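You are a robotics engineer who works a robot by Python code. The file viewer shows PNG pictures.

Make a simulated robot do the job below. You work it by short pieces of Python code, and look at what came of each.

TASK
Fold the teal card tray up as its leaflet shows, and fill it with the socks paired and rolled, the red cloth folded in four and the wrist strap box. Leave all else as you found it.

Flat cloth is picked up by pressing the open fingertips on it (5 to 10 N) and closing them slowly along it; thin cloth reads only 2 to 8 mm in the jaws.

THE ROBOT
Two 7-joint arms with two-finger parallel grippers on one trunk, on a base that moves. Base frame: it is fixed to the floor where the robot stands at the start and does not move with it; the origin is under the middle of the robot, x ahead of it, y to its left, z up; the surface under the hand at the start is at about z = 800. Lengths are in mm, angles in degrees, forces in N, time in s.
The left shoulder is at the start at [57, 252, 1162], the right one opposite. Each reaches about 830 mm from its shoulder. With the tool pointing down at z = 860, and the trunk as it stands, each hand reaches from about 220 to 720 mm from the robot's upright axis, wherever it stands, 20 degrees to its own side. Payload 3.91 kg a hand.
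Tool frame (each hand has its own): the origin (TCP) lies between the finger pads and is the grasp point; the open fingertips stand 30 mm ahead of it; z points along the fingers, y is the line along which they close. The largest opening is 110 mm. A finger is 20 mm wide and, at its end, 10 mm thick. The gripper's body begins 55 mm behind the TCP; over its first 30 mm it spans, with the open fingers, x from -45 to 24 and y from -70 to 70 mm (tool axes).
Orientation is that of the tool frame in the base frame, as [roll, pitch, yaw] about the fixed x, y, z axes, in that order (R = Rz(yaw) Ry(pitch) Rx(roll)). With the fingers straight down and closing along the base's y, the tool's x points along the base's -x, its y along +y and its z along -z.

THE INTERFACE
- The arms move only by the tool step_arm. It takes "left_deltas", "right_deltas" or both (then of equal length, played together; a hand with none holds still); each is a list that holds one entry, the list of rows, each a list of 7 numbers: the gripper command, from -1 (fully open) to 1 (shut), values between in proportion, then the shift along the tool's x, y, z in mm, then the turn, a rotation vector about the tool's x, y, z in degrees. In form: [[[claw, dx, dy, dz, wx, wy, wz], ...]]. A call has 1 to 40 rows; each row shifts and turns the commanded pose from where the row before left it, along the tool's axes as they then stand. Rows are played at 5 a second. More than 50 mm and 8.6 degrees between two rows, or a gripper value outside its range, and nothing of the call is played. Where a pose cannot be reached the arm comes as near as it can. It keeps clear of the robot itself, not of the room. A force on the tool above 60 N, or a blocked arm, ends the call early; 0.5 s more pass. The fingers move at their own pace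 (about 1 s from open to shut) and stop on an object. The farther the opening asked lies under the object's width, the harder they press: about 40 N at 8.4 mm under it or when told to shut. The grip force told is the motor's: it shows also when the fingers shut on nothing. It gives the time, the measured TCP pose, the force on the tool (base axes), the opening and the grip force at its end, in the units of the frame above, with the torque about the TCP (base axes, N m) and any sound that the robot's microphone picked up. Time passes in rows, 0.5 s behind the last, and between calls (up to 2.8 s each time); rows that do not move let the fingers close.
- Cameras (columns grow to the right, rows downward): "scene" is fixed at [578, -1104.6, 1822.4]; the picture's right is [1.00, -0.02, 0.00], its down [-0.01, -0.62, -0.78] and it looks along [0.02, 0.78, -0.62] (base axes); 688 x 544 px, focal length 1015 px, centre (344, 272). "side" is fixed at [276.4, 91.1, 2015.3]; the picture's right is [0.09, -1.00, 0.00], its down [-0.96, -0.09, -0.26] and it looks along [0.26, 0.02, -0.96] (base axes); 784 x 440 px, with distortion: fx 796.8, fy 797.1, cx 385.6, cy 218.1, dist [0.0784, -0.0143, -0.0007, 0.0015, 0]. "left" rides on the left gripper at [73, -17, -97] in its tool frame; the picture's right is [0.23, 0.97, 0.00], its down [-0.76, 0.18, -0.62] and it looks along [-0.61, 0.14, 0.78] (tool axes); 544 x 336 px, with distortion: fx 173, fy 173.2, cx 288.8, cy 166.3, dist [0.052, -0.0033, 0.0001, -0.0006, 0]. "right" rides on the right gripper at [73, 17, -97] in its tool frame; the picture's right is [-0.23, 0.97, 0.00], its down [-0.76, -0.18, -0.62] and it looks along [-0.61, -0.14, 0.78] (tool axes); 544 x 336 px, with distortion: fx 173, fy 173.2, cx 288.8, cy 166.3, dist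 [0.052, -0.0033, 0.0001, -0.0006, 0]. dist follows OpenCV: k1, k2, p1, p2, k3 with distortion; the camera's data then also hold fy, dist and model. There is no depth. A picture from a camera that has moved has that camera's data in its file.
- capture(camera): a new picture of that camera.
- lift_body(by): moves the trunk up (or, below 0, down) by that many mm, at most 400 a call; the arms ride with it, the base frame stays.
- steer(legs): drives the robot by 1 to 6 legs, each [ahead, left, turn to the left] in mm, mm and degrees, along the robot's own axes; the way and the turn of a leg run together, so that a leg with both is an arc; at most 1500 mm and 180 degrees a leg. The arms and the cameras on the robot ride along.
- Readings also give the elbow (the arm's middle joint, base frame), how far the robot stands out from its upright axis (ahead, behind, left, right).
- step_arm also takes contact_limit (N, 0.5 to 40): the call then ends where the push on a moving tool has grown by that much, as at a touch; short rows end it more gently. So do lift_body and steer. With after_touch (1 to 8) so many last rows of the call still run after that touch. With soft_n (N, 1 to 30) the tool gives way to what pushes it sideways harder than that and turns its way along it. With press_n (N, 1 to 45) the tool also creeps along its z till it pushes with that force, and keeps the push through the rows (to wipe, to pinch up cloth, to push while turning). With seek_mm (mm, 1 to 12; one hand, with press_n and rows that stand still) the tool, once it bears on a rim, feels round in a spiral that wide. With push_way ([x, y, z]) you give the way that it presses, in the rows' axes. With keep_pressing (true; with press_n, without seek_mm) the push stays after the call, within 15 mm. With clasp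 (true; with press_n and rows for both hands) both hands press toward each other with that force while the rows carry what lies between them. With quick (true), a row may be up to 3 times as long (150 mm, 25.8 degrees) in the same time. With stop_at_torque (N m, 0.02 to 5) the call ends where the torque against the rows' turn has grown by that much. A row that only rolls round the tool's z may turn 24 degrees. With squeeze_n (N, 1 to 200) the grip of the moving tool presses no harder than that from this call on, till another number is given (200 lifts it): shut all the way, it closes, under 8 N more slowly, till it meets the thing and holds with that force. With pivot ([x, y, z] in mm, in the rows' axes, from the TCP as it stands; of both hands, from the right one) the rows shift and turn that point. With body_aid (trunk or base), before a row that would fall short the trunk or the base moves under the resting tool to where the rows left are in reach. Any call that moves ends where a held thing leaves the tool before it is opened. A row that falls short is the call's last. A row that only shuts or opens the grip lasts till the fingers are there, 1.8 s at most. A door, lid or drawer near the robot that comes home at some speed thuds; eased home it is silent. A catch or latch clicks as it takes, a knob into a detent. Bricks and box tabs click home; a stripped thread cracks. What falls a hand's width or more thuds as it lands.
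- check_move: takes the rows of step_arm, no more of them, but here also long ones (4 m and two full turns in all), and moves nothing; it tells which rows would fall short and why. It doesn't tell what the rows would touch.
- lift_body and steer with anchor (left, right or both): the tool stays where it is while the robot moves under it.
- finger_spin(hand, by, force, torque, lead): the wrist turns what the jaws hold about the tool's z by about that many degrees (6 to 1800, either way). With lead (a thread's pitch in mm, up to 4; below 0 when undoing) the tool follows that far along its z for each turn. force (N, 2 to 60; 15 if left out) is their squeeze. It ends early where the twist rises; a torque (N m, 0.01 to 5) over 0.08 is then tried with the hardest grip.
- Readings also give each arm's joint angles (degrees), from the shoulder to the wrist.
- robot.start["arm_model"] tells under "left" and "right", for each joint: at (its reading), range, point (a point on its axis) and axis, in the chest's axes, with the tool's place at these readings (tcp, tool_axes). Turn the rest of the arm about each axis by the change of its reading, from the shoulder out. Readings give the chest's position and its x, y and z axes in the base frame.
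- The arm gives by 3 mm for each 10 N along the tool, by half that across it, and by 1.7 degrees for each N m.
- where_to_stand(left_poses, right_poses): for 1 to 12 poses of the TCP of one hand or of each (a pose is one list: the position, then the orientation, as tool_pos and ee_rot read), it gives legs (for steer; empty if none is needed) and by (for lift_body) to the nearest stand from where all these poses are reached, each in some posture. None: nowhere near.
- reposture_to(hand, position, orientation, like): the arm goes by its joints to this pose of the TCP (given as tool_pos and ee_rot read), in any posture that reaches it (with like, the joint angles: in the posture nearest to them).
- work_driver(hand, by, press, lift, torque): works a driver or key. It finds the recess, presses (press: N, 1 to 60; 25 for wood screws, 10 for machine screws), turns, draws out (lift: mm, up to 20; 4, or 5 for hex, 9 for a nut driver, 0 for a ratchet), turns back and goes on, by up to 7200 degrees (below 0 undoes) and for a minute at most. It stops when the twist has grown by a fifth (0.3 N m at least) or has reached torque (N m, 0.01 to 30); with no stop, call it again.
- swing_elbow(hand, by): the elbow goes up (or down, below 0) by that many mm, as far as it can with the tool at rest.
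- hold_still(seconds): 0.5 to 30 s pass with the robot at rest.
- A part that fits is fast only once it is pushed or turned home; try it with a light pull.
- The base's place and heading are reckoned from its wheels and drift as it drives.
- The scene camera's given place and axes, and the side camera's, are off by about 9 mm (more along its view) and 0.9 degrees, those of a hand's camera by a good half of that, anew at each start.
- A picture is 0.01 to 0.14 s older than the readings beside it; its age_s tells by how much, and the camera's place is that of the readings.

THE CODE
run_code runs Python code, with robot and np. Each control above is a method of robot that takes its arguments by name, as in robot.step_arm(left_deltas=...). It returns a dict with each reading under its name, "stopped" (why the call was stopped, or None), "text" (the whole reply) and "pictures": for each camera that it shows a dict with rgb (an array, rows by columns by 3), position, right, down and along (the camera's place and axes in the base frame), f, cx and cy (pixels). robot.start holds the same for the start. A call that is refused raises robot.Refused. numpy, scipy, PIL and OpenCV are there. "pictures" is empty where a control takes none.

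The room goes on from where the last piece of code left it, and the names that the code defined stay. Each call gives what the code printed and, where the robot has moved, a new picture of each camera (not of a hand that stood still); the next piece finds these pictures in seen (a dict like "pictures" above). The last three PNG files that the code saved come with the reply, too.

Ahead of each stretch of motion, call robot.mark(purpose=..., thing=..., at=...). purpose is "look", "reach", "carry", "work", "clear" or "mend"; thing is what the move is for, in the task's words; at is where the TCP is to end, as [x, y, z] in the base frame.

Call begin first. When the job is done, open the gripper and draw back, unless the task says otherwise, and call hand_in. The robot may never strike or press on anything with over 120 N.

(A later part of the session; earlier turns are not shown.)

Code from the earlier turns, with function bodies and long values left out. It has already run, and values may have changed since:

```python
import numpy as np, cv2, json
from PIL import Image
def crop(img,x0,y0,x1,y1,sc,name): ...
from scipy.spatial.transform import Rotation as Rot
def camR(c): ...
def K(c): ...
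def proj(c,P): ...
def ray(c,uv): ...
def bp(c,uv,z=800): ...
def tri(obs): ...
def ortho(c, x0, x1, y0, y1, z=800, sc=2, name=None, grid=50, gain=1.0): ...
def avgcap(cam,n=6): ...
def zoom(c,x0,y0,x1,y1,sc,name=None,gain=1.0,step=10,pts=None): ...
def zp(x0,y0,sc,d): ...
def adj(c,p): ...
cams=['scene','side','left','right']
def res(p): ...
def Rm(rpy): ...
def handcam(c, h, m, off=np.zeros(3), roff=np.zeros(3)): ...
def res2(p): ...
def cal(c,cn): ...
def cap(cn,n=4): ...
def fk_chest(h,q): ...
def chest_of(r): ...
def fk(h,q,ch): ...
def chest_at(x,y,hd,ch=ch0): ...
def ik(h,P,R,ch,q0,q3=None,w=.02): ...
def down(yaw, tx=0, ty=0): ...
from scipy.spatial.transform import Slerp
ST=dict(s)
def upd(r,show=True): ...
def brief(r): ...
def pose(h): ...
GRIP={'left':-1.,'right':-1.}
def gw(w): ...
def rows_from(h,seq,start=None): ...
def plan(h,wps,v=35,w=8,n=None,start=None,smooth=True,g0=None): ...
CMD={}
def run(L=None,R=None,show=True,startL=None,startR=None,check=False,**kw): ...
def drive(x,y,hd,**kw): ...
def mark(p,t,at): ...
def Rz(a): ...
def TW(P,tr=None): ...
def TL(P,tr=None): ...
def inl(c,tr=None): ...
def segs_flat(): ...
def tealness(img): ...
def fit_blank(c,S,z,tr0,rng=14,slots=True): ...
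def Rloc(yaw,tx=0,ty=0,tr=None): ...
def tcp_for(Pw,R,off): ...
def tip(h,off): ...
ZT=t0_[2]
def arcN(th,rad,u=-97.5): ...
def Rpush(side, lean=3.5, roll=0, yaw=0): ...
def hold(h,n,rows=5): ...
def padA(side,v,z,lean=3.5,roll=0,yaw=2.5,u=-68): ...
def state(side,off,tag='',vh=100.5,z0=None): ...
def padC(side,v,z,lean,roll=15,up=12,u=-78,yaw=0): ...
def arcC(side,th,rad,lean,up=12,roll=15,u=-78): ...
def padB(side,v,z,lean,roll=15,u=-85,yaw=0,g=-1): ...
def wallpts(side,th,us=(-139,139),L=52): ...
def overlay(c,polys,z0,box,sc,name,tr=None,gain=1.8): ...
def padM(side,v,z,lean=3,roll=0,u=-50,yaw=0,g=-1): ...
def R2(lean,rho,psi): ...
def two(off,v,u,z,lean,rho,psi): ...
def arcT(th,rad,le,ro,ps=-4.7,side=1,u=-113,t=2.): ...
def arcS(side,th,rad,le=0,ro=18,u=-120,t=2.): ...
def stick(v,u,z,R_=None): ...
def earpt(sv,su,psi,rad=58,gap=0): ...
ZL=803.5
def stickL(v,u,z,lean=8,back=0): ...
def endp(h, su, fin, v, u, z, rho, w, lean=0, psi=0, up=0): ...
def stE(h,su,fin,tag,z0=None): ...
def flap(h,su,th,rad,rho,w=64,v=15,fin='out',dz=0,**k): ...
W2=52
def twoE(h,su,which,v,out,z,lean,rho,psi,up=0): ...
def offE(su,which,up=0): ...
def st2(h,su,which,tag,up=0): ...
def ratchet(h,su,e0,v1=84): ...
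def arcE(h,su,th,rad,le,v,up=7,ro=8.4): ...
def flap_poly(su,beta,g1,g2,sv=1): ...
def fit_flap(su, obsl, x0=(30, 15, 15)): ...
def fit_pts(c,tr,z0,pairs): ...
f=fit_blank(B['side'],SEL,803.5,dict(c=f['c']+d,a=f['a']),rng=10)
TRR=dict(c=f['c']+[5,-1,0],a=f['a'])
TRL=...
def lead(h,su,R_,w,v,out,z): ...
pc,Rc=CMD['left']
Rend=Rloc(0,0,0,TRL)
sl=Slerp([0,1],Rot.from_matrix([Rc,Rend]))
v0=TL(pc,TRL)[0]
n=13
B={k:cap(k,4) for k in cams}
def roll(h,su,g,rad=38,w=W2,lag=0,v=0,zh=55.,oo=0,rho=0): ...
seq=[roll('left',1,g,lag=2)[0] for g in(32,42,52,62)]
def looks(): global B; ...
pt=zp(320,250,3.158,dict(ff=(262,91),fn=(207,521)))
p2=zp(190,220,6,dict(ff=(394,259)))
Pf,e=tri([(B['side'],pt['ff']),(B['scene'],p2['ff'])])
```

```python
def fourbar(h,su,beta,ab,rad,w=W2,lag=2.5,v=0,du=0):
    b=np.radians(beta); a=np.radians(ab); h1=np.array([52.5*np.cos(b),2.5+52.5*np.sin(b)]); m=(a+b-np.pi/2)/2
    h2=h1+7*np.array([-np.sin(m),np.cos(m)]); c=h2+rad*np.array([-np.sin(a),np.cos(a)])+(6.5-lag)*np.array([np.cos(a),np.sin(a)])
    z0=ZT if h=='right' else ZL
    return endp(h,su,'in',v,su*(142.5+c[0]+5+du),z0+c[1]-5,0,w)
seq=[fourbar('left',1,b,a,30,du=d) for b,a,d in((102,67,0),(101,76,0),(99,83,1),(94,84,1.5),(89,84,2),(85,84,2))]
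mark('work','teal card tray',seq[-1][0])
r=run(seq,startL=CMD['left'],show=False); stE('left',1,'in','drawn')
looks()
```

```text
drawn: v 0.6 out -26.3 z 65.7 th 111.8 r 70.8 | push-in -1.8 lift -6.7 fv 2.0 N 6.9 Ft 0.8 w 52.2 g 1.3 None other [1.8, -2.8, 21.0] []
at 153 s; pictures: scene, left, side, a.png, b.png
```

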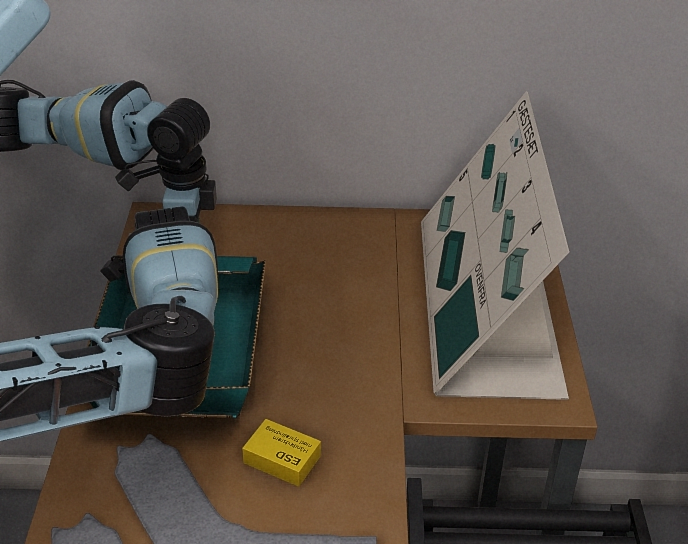

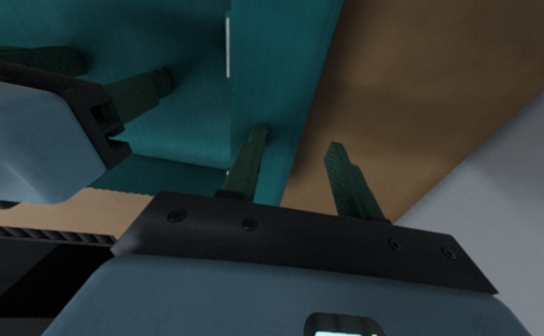

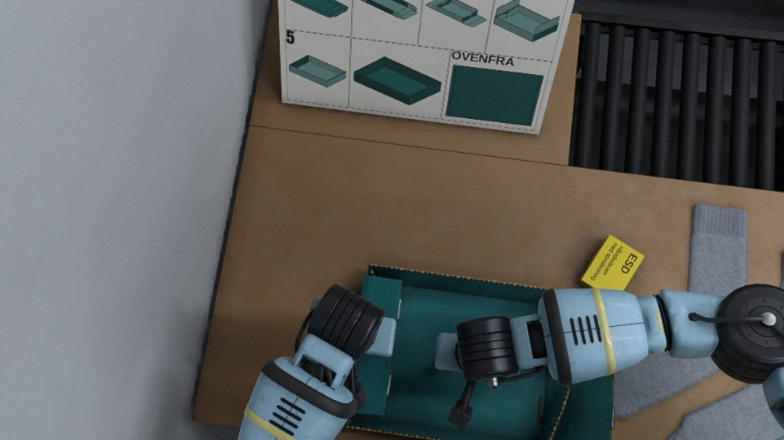

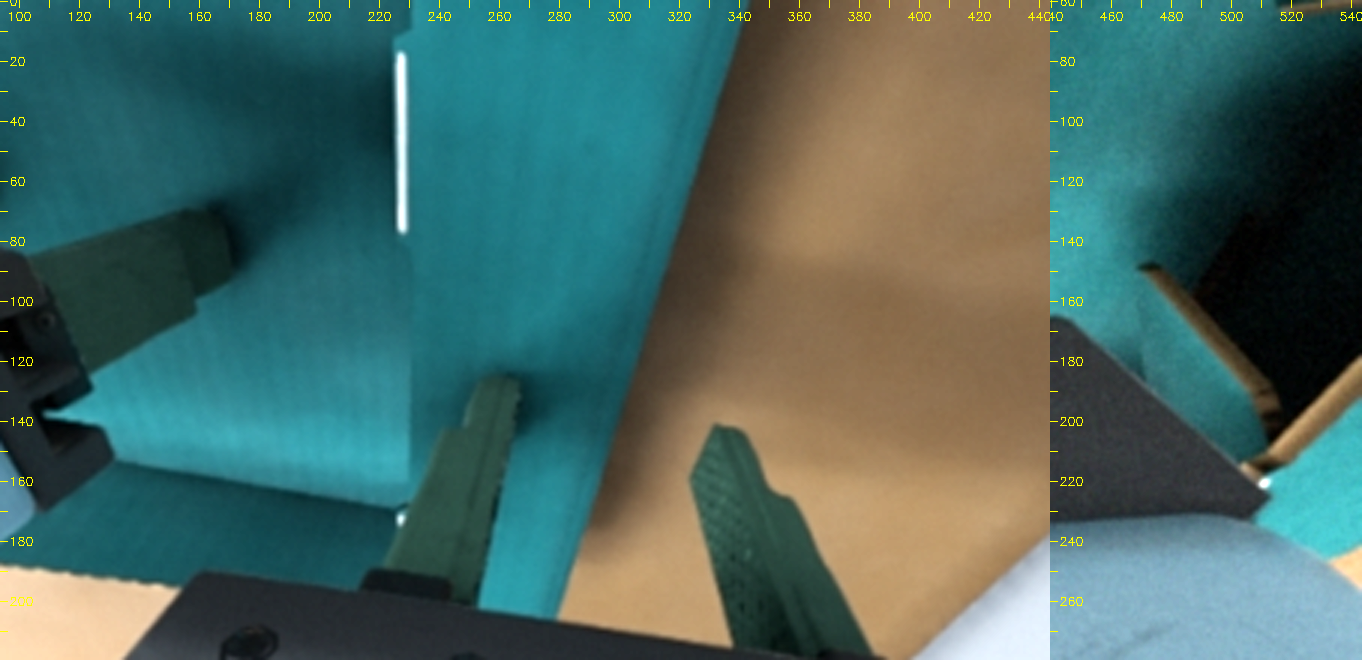

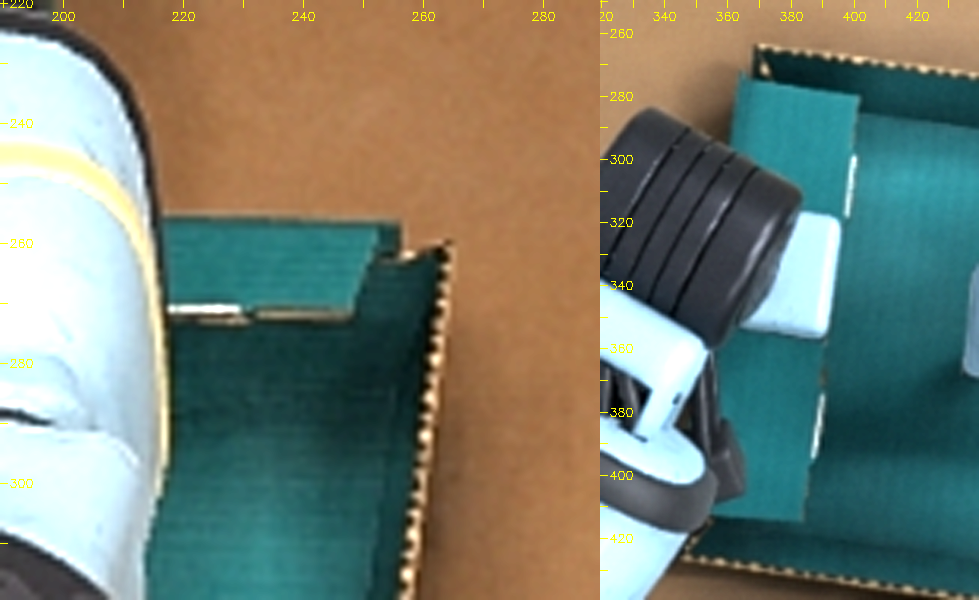

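```python
import inspect
print(TRR,TRL,f if 'f' in globals() else None)
print({k:(v if k!='text' and k!='pictures' else None) for k,v in ST.items()} if isinstance(ST,dict) else ST)
looks()
```

```text
{'c': array([395.02,   6.47,   0.  ]), 'a': np.float64(-2.3726386160726887)} {'c': array([391.65,  10.46,   0.  ]), 'a': np.float64(-3.12774529297626)} {'c': array([390.02,   7.47,   0.  ]), 'a': np.float64(-2.3726386160726887)}
{'stopped': None, 'text': None, 'time_s': 152.6, 'left_tool_pos': [400.0, 152.7, 899.0], 'left_ee_rot': [-179.6, 0.2, 176.7], 'left_wrist_force': [1.9, -1.9, 6.7], 'left_torque': [-0.36, 0.0, 0.05], 'left_gripper_width': 52.2, 'left_gripper_force': 1.3, 'left_joint angles': [84.9, 40.1, -60.9, 94.0, 68.9, -99.8, 21.0], 'left_elbow': [110.9, 255.0, 1045.1], 'right_tool_pos': [392.6, -21.7, 830.9], 'right_ee_rot': [-179.8, 0.1, 177.8], 'right_wrist_force': [1.8, -2.8, 21.0], 'right_torque': [-0.13, -0.03, 0.02], 'right_gripper_width': 60.7, 'right_gripper_force': 0.1, 'right_joint angles': [99.2, -2.8, -96.6, 74.9, -102.9, 81.0, -76.0], 'right_elbow': [425.9, -321.9, 1076.1], 'trunk travel left (down, up)': [-425.0, 89.0], 'robot x, y, heading': [2.5, -275.9, 22.3], 'stands out': [580.0, 280.0, 530.0, 310.0], 'chest position': [35.2, -259.2, 1172.3], 'chest axes': [[0.8466, 0.3441, -0.406], [-0.3762, 0.9265, 0.0008], [0.3764, 0.152, 0.9139]], 'pictures': None, 'arm_model': {'left': {'at': [72.8, 10.83, -17.22, 70.37, 22.19, -115.45, 13.38], 'range': [[-66.0, 170.0], [-23.0, 147.0], [-147.0, 147.0], [2.0, 144.0], [-164.0, 164.0], [-115.0, 115.0], [-172.0, 172.0]], 'point': [[20.0, 182.0, 0.0], [20.0, 252.0, 0.0], [113.7, 270.8, -29.0], [342.3, 305.8, -69.8], [427.5, 293.3, -13.6], [559.4, 249.2, 142.3], [581.5, 249.3, 92.0]], 'axis': [[0.0, -1.0, 0.0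], [0.2956, 0.0, 0.9553], [-0.9383, -0.1878, 0.2904], [0.0838, -0.9382, -0.3359], [-0.6312, 0.2108, -0.7464], [-0.2136, -0.9724, -0.094], [-0.4021, -0.0002, 0.9156]], 'slides': [False, False, False, False, False, False, False], 'tcp': [635.8, 249.3, -31.6], 'tool_axes': [[-0.9156, 0.002, -0.4021], [0.0018, 1.0, 0.001], [0.4021, 0.0002, -0.9156]]}, 'right': {'at': [112.91, 23.05, -81.45, 107.66, -88.49, 98.01, -95.14], 'range': [[-66.0, 170.0], [-23.0, 147.0], [-147.0, 147.0], [2.0, 144.0], [-164.0, 164.0], [-115.0, 115.0], [-172.0, 172.0]], 'point': [[20.0, -182.0, 0.0], [20.0, -252.0, 0.0], [104.6, -291.1, 35.8], [311.0, -355.0, 127.8], [340.7, -261.0, 157.0], [346.4, -55.1, 191.5], [368.8, -55.0, 141.3]], 'axis': [[0.0, -1.0, 0.0], [0.3893, 0.0, -0.9211], [0.8476, -0.3915, 0.3582], [-0.4386, -0.1368, 0.8882], [0.0275, 0.9858, 0.1654], [-0.9095, 0.0934, -0.4051], [0.4069, 0.0007, -0.9135]], 'slides': [False, False, False, False, False, False, False], 'tcp': [423.7, -54.9, 18.0], 'tool_axes': [[-0.9135, 0.0037, -0.4069], [0.0031, 1.0, 0.0021], [0.4069, 0.0007, -0.9135]]}}, "left joints allow a turn about the tool's z of": [190.0, -160.0], "right joints allow a turn about the tool's z of": [270.0, -90.0], 'stopped in row 3 (left hand)': "the force on the tool changed by as much as was asked; the commanded pose now lies on the row's line, as far along as the tool got", 'left_mean force': [0.54, 0.57, -0.51], 'left_still pressing with': 22, 'right_mean force': [0.89, -3.03, 15.43], 'stopped in row 6 (right hand)': "the force on the tool changed by as much as was asked; the commanded pose now lies on the row's line, as far along as the tool got", 'stops so far': '2, the hardest at 90 N', 'stopped in row 2 (left hand)': 'the force on the tool passed its limit at 90 N (the readings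 are from after the stop); the commanded pose is now the measured one', 'stopped in row 5 (right hand)': "the force on the tool changed by as much as was asked; the commanded pose now lies on the row's line, as far along as the tool got", 'stopped in row 5 (left hand)': 'the force on the tool passed its limit at 72 N (the readings are from after the stop); the commanded pose is now the measured one', 'right_still pressing with': 22}
at 153 s; pictures: a.png, b.png
```

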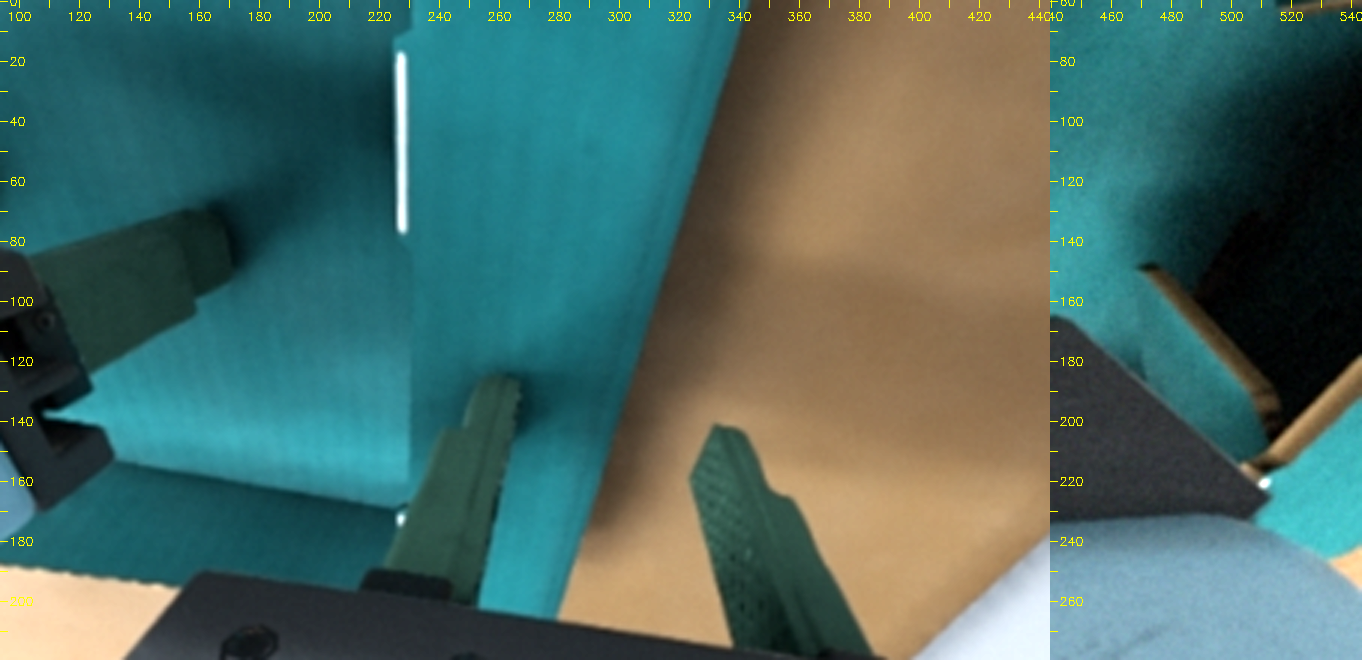

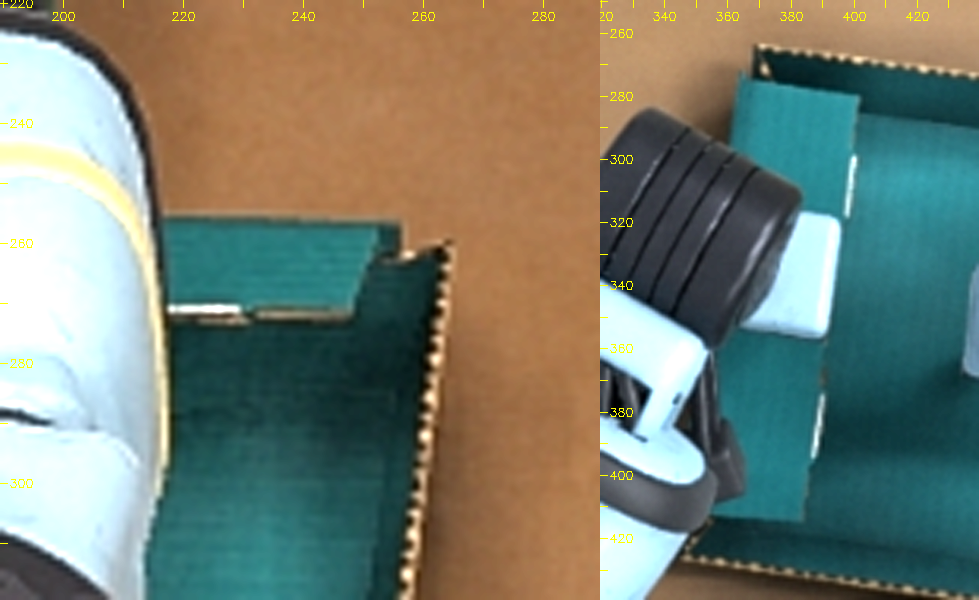

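```python
zoom(B['right'],0,0,544,336,2.4,'a.png',2,step=20)
zoom(B['left'],0,0,544,336,2.4,'b.png',1.6,step=20)
Image.fromarray(np.hstack([zoom(B['scene'],0,100,440,544,1.6,None,1.3,step=20)[:700],zoom(B['side'],300,0,740,440,1.6,None,1.3,step=20)[:700]])).save('c.png')
```

```text
at 153 s; pictures: a.png, b.png, c.png
```

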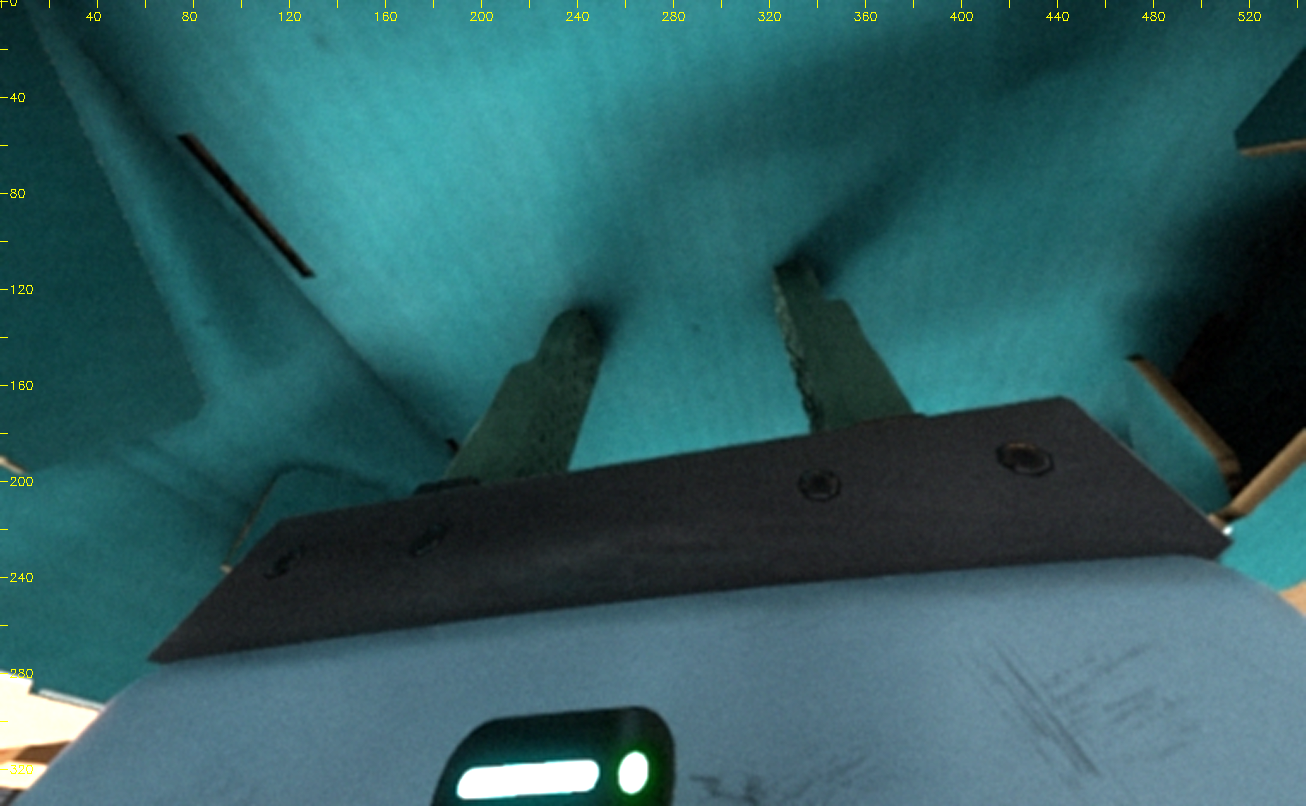

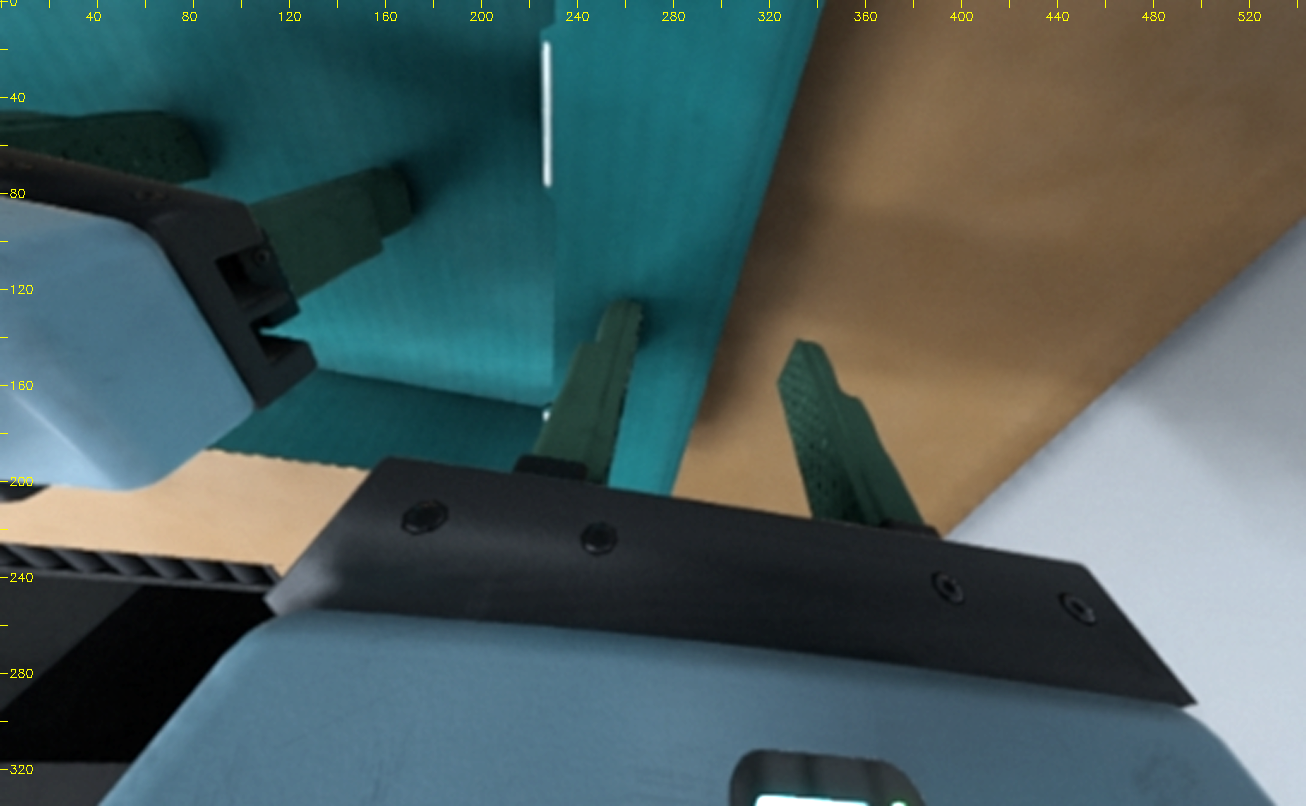

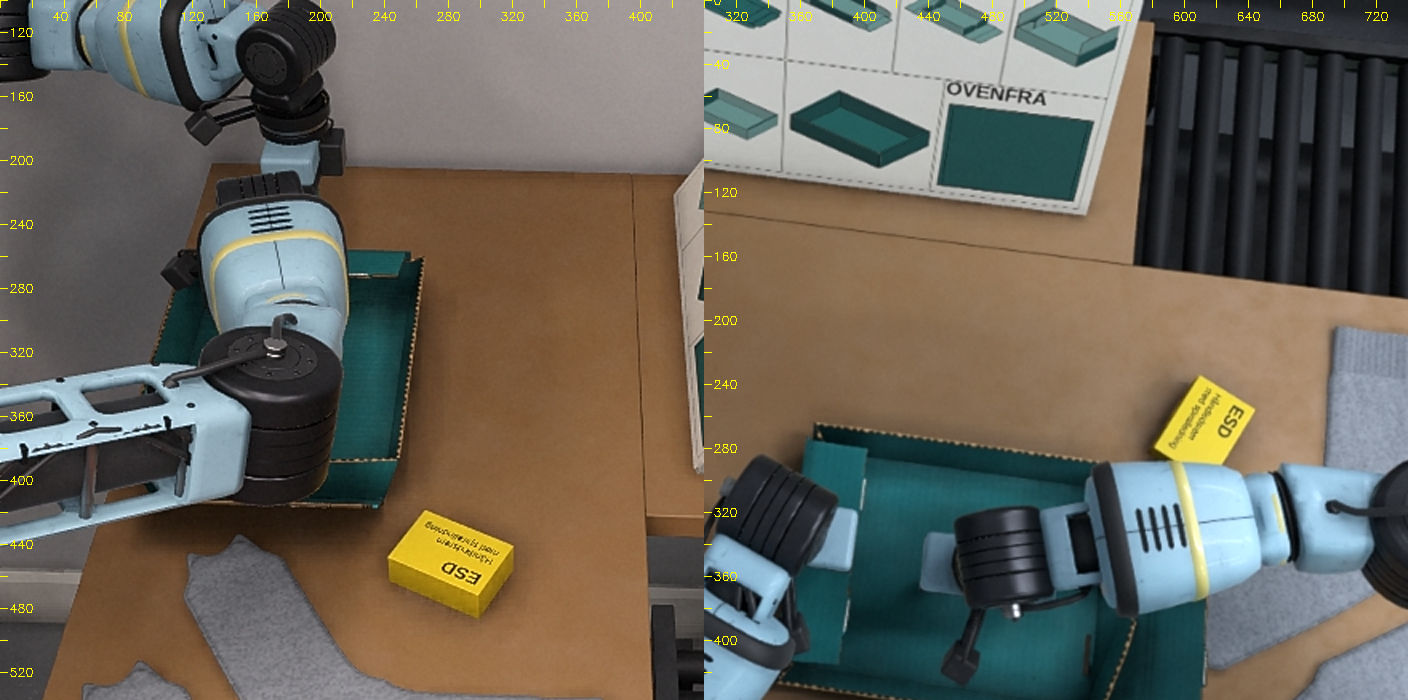

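```python
from scipy.optimize import least_squares
c=inl(B['right'],TRR)
def earpt(sv,su,wa,th,l,s,z0):
    wa=np.radians(wa);th=np.radians(th)
    w=np.array([sv*np.cos(wa),0,np.sin(wa)]); n=np.array([-sv*np.sin(wa),0,np.cos(wa)])
    return np.array([sv*100.5,su*139,z0+1.5])+s*w+l*(np.cos(th)*np.array([0,su,0])+np.sin(th)*n)
for nm,sv,uv in(('far',1,(471,149)),('near',-1,(515,62))):
    for s in(2,5,8):
        r=least_squares(lambda x:(proj(c,earpt(sv,1,x[0],x[1],96,s,ZT))[0]-uv),[80,115])
        print(nm,s,r.x.round(1),(earpt(sv,1,*r.x,96,s,ZT)-[0,0,ZT]).round(1),'top',proj(c,earpt(sv,1,*r.x,96,48,ZT)).round(0))
a=zoom(B['right'],440,0,544,240,5,None,4)
cs=inl(B['side'],f)
print(TL(bp(B['side'],np.array([[368,264],[402,280],[384,414],[363,273],[349,427]]),800.5+62),f).round(1))
b=zoom(B['side'],340,250,420,310,10,None,2)
Image.fromarray(a).save('a.png');Image.fromarray(b).save('b.png')
```

```text
far 2 [ 71.3 122.3] [24.3 87.6 29.4] top [[534. 225.]]
far 5 [ 73.4 122.4] [24.3 87.6 29.5] top [[532. 218.]]
far 8 [ 75.4 122.5] [24.1 87.4 29.6] top [[529. 211.]]
near 2 [ 73.2 121.8] [-23.   88.4  27. ] top [[758.  26.]]
near 5 [ 75.1 122. ] [-23.1  88.1  27.3] top [[725.  37.]]
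near 8 [ 76.9 122.3] [-23.3  87.7  27.7] top [[696.  46.]]
[[ 112.9  138.2  862.5]
 [  96.1   85.7  862.5]
 [ -94.3   86.2  862.5]
 [  98.7  143.5  862.5]
 [-118.   131.9  862.5]]
at 153 s; pictures: a.png, b.png
```

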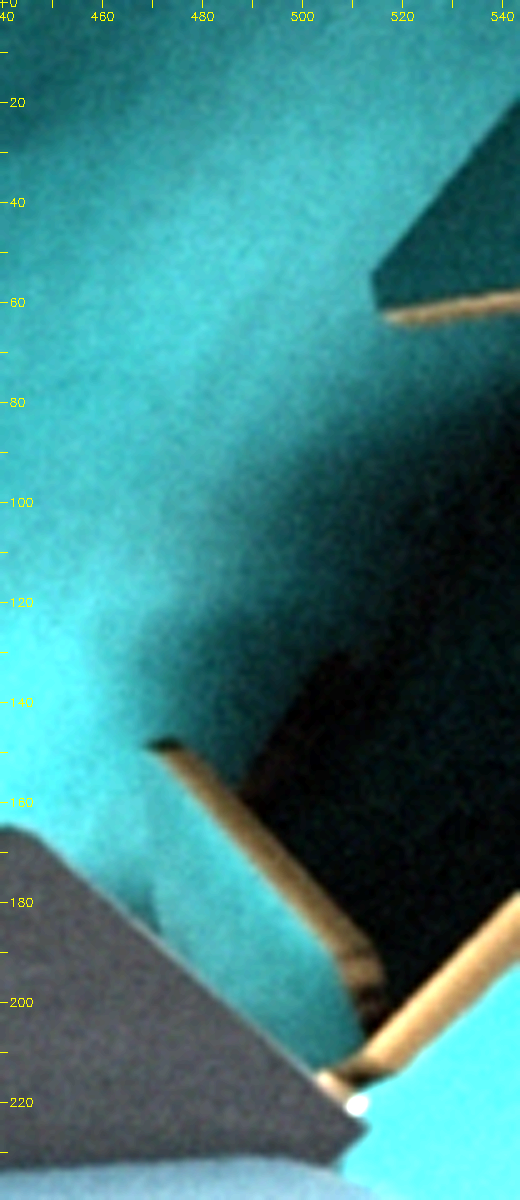

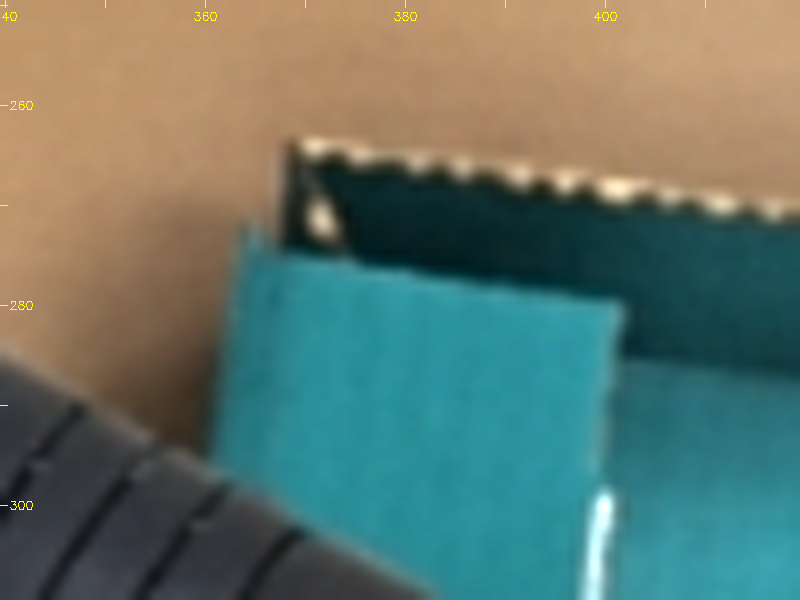

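```python
def padL(out,z,w,v=0,rho=0): return endp('left',1,'in',v,142.5+out,ZL+z,rho,w)
def padcmd(h,su):
    tr=TRR if h=='right' else TRL; z0=ZT if h=='right' else ZL
    p_,R_=CMD[h]; w=(1-GRIP[h])*55; t=TL(p_+R_@np.array([0,-su*w/2,30]),tr); return np.array([t[0],su*t[1]-142.5,t[2]-z0,w]).round(1)
print(padcmd('left',1))
def earlook():
    global B
    B={k:cap(k,4) for k in cams}
    a=zoom(B['right'],400,0,544,260,3,None,3.5); b=zoom(B['left'],94,0,354,260,3,None,1.8)
    Image.fromarray(np.hstack([a,b])).save('a.png')
    a=zoom(B['scene'],190,220,290,320,6,None,2); b=zoom(B['side'],320,250,440,440,3.158,None,2)
    Image.fromarray(np.hstack([a[:600],b[:600]])).save('b.png')
tg=padL(-22.5,53,52)
mark('work','teal card tray: left inner wall',tg[0])
run(L=plan('left',[tg],n=4,start=CMD['left']),startL=CMD['left'],show=False)
stE('left',1,'in','g95')
earlook()
```

```text
[  0.  -22.3  62.3  52. ]
g95: v 0.8 out -25.6 z 58.3 th 113.7 r 63.7 | push-in -1.3 lift -8.6 fv 0.7 N 8.4 Ft 2.3 w 52.2 g 1.2 None other [1.9, -2.5, 20.6] []
at 154 s; pictures: scene, left, side, a.png, b.png
```

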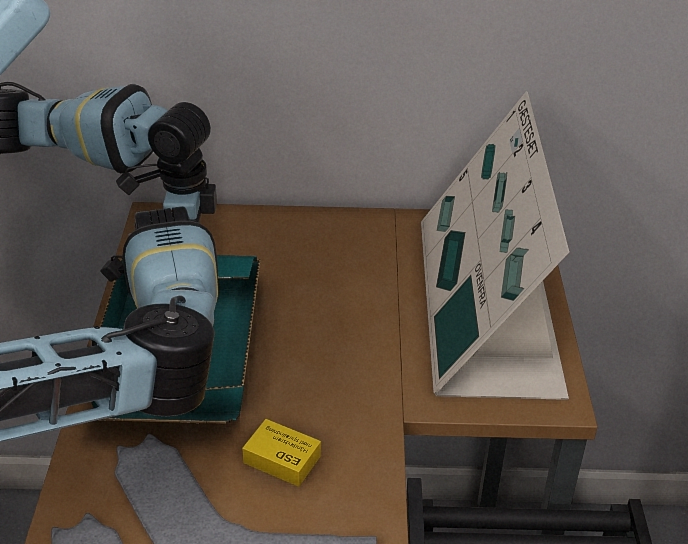

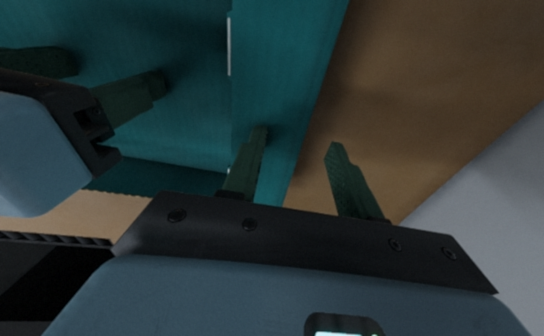

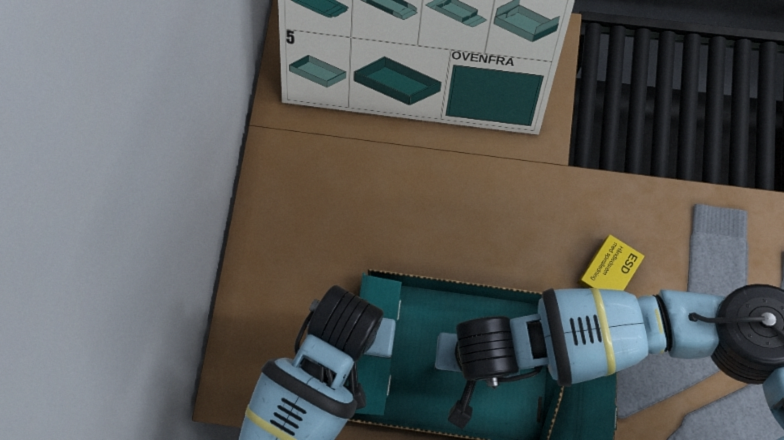

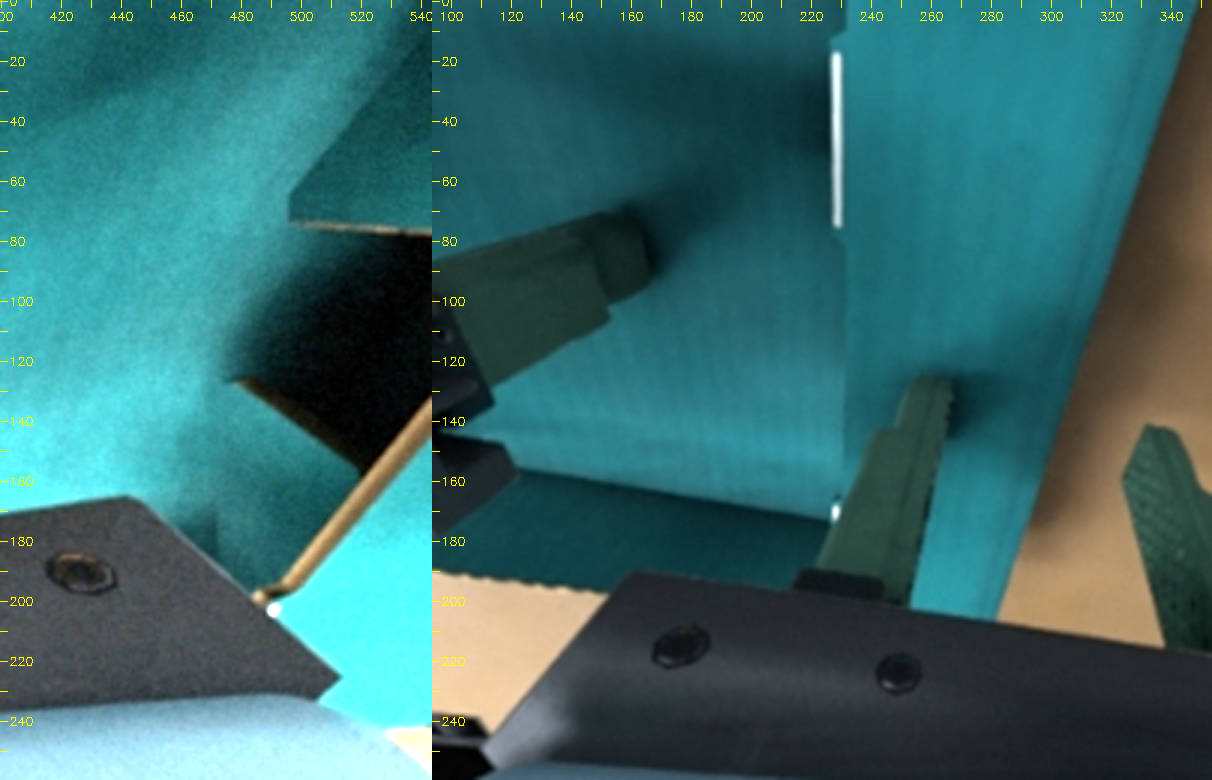

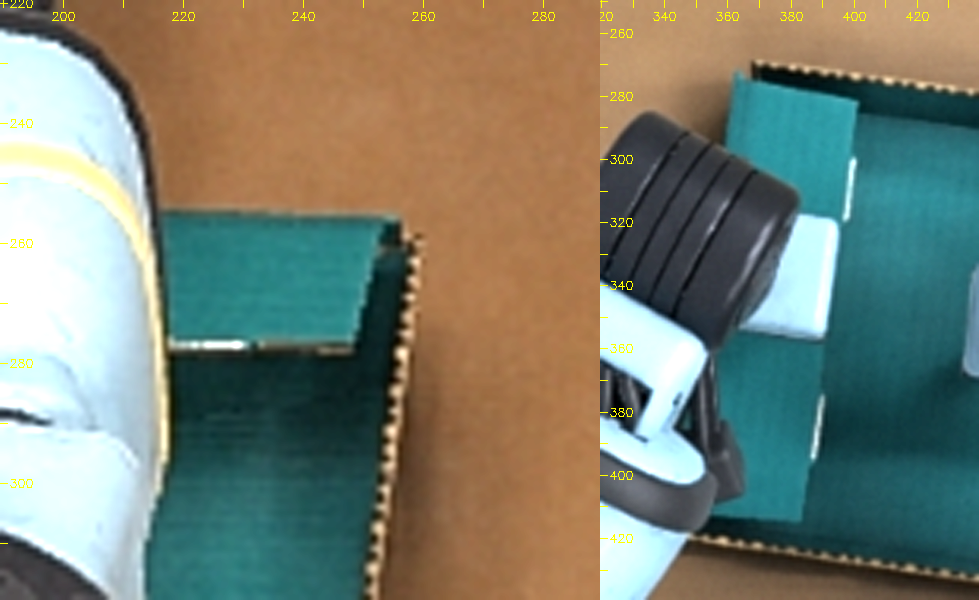

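```python
def earfit(far,near):
    c=inl(B['right'],TRR)
    for nm,sv,uv in(('far',1,far),('near',-1,near)):
        if uv is None: continue
        r=least_squares(lambda x:(proj(c,earpt(sv,1,x[0],x[1],96,5,ZT))[0]-uv),[80,115])
        print(nm,r.x.round(1),(earpt(sv,1,*r.x,96,5,ZT)-[0,0,ZT]).round(1))
earfit((478,126),(497,72))
cs=inl(B['side'],f); cc=inl(B['scene'],f)
for nm,a_,b_ in(('inner corner',(401,281.5),(248,277.5)),('strip corner',(363,272.5),(255.5,255.5)),('wall corner',(368,269),(259.5,258.5))):
    p_,e_=tri([(cs,np.array([a_],float)),(cc,np.array([b_],float))]); print(nm,(p_-[0,0,800.5]).round(1),np.round(e_,1))
```

```text
far [ 82.2 116.6] [16.1 96.  18.1]
near [ 90.3 112.4] [-11.7 102.5   6. ]
inner corner [94.6 86.9 56.9] [0. 0.]
strip corner [100.9 144.1  55.4] [0.3 0.3]
wall corner [107.4 137.7  54.5] [0.5 0.5]
at 154 s; pictures: none, as the robot has not moved
```

```python
tg=padL(-22,45,40)
mark('work','teal card tray: left inner wall',tg[0])
run(L=plan('left',[tg],n=4,start=CMD['left']),startL=CMD['left'],show=False)
stE('left',1,'in','g110')
earlook()
```

```text
g110: v 0.7 out -24.7 z 51.4 th 115.7 r 57.0 | push-in 1.1 lift -11.0 fv 0.5 N 9.4 Ft 5.8 w 40.5 g 0.0 None other [1.9, -2.8, 20.8] []
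at 155 s; pictures: scene, left, side, a.png, b.png
```

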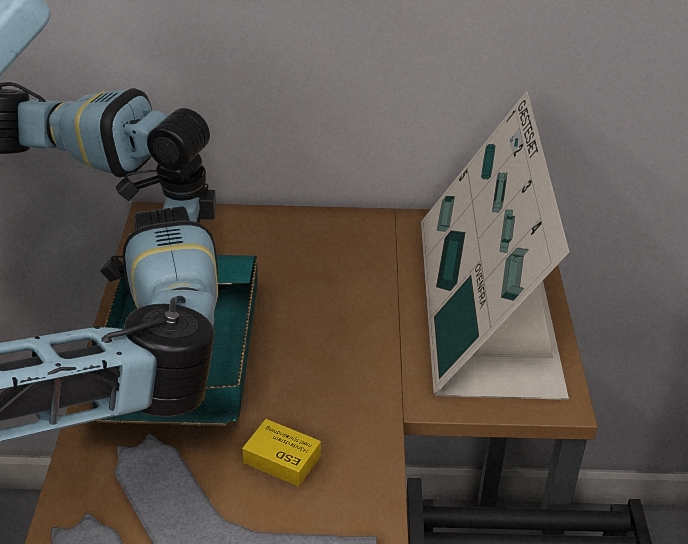

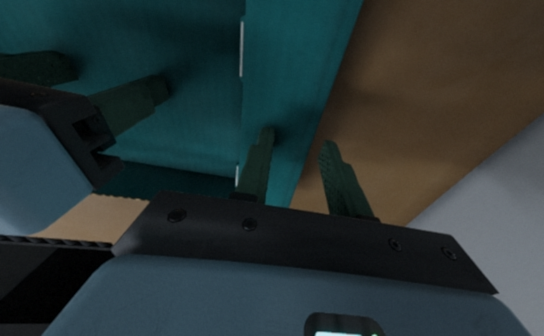

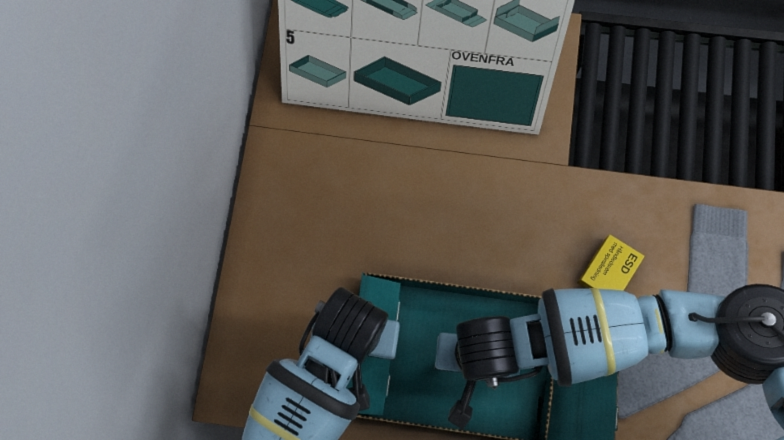

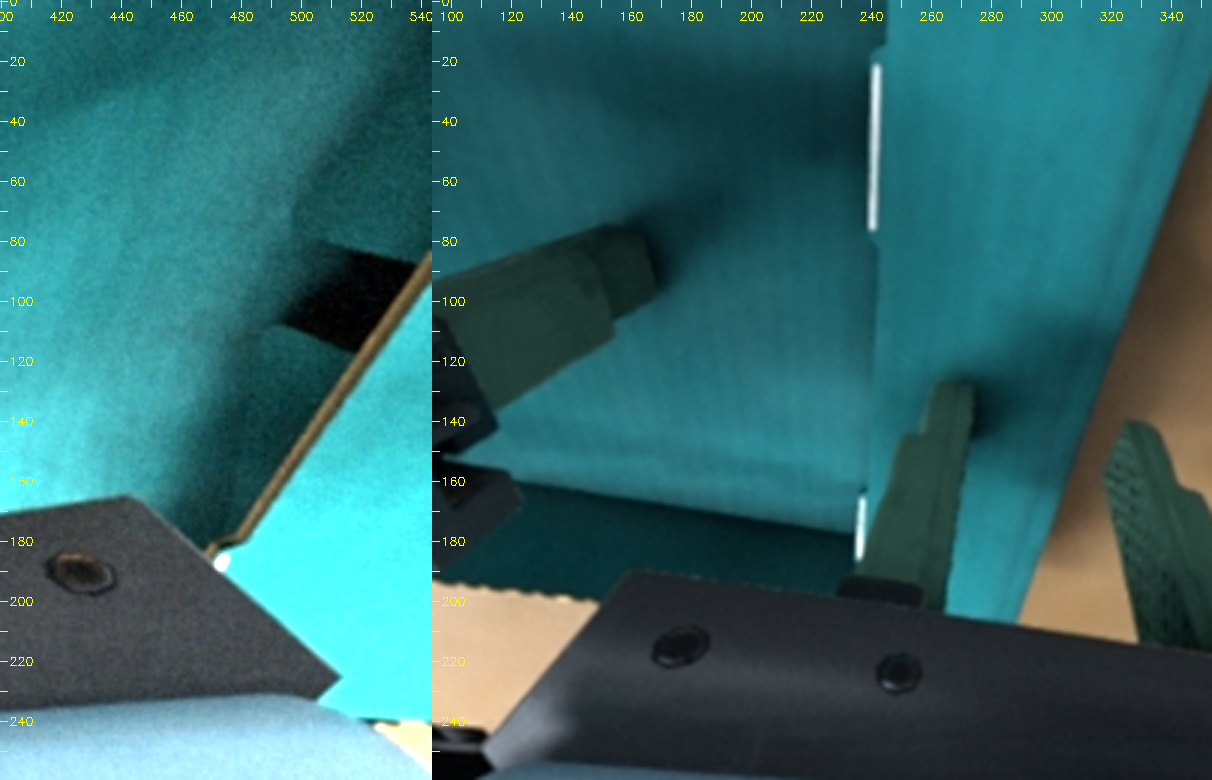

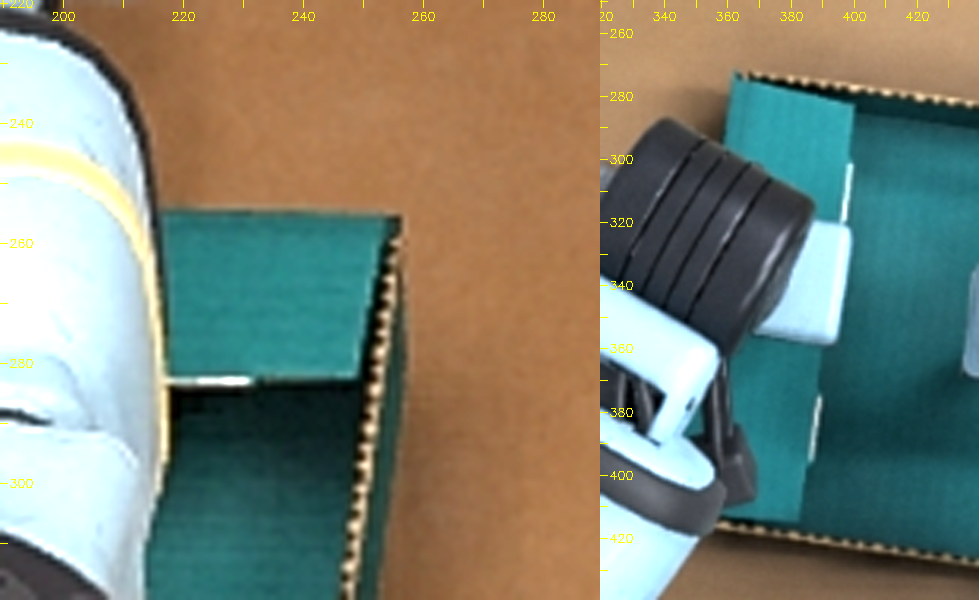

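```python
w1=padL(-22,36,30); w2=padL(-21.5,26,26)
mark('work','teal card tray: left inner wall',w2[0])
run(L=plan('left',[w1,w2],n=7,start=CMD['left']),startL=CMD['left'],show=False)
stE('left',1,'in','g150')
earlook()
```

```text
g150: v 0.8 out -26.5 z 48.9 th 118.4 r 55.6 | push-in 1.5 lift -44.1 fv -3.2 N 38.1 Ft 22.3 w 30.4 g 19.9 None other [3.8, 2.3, 21.6] []
at 157 s; pictures: scene, left, side, a.png, b.png
```

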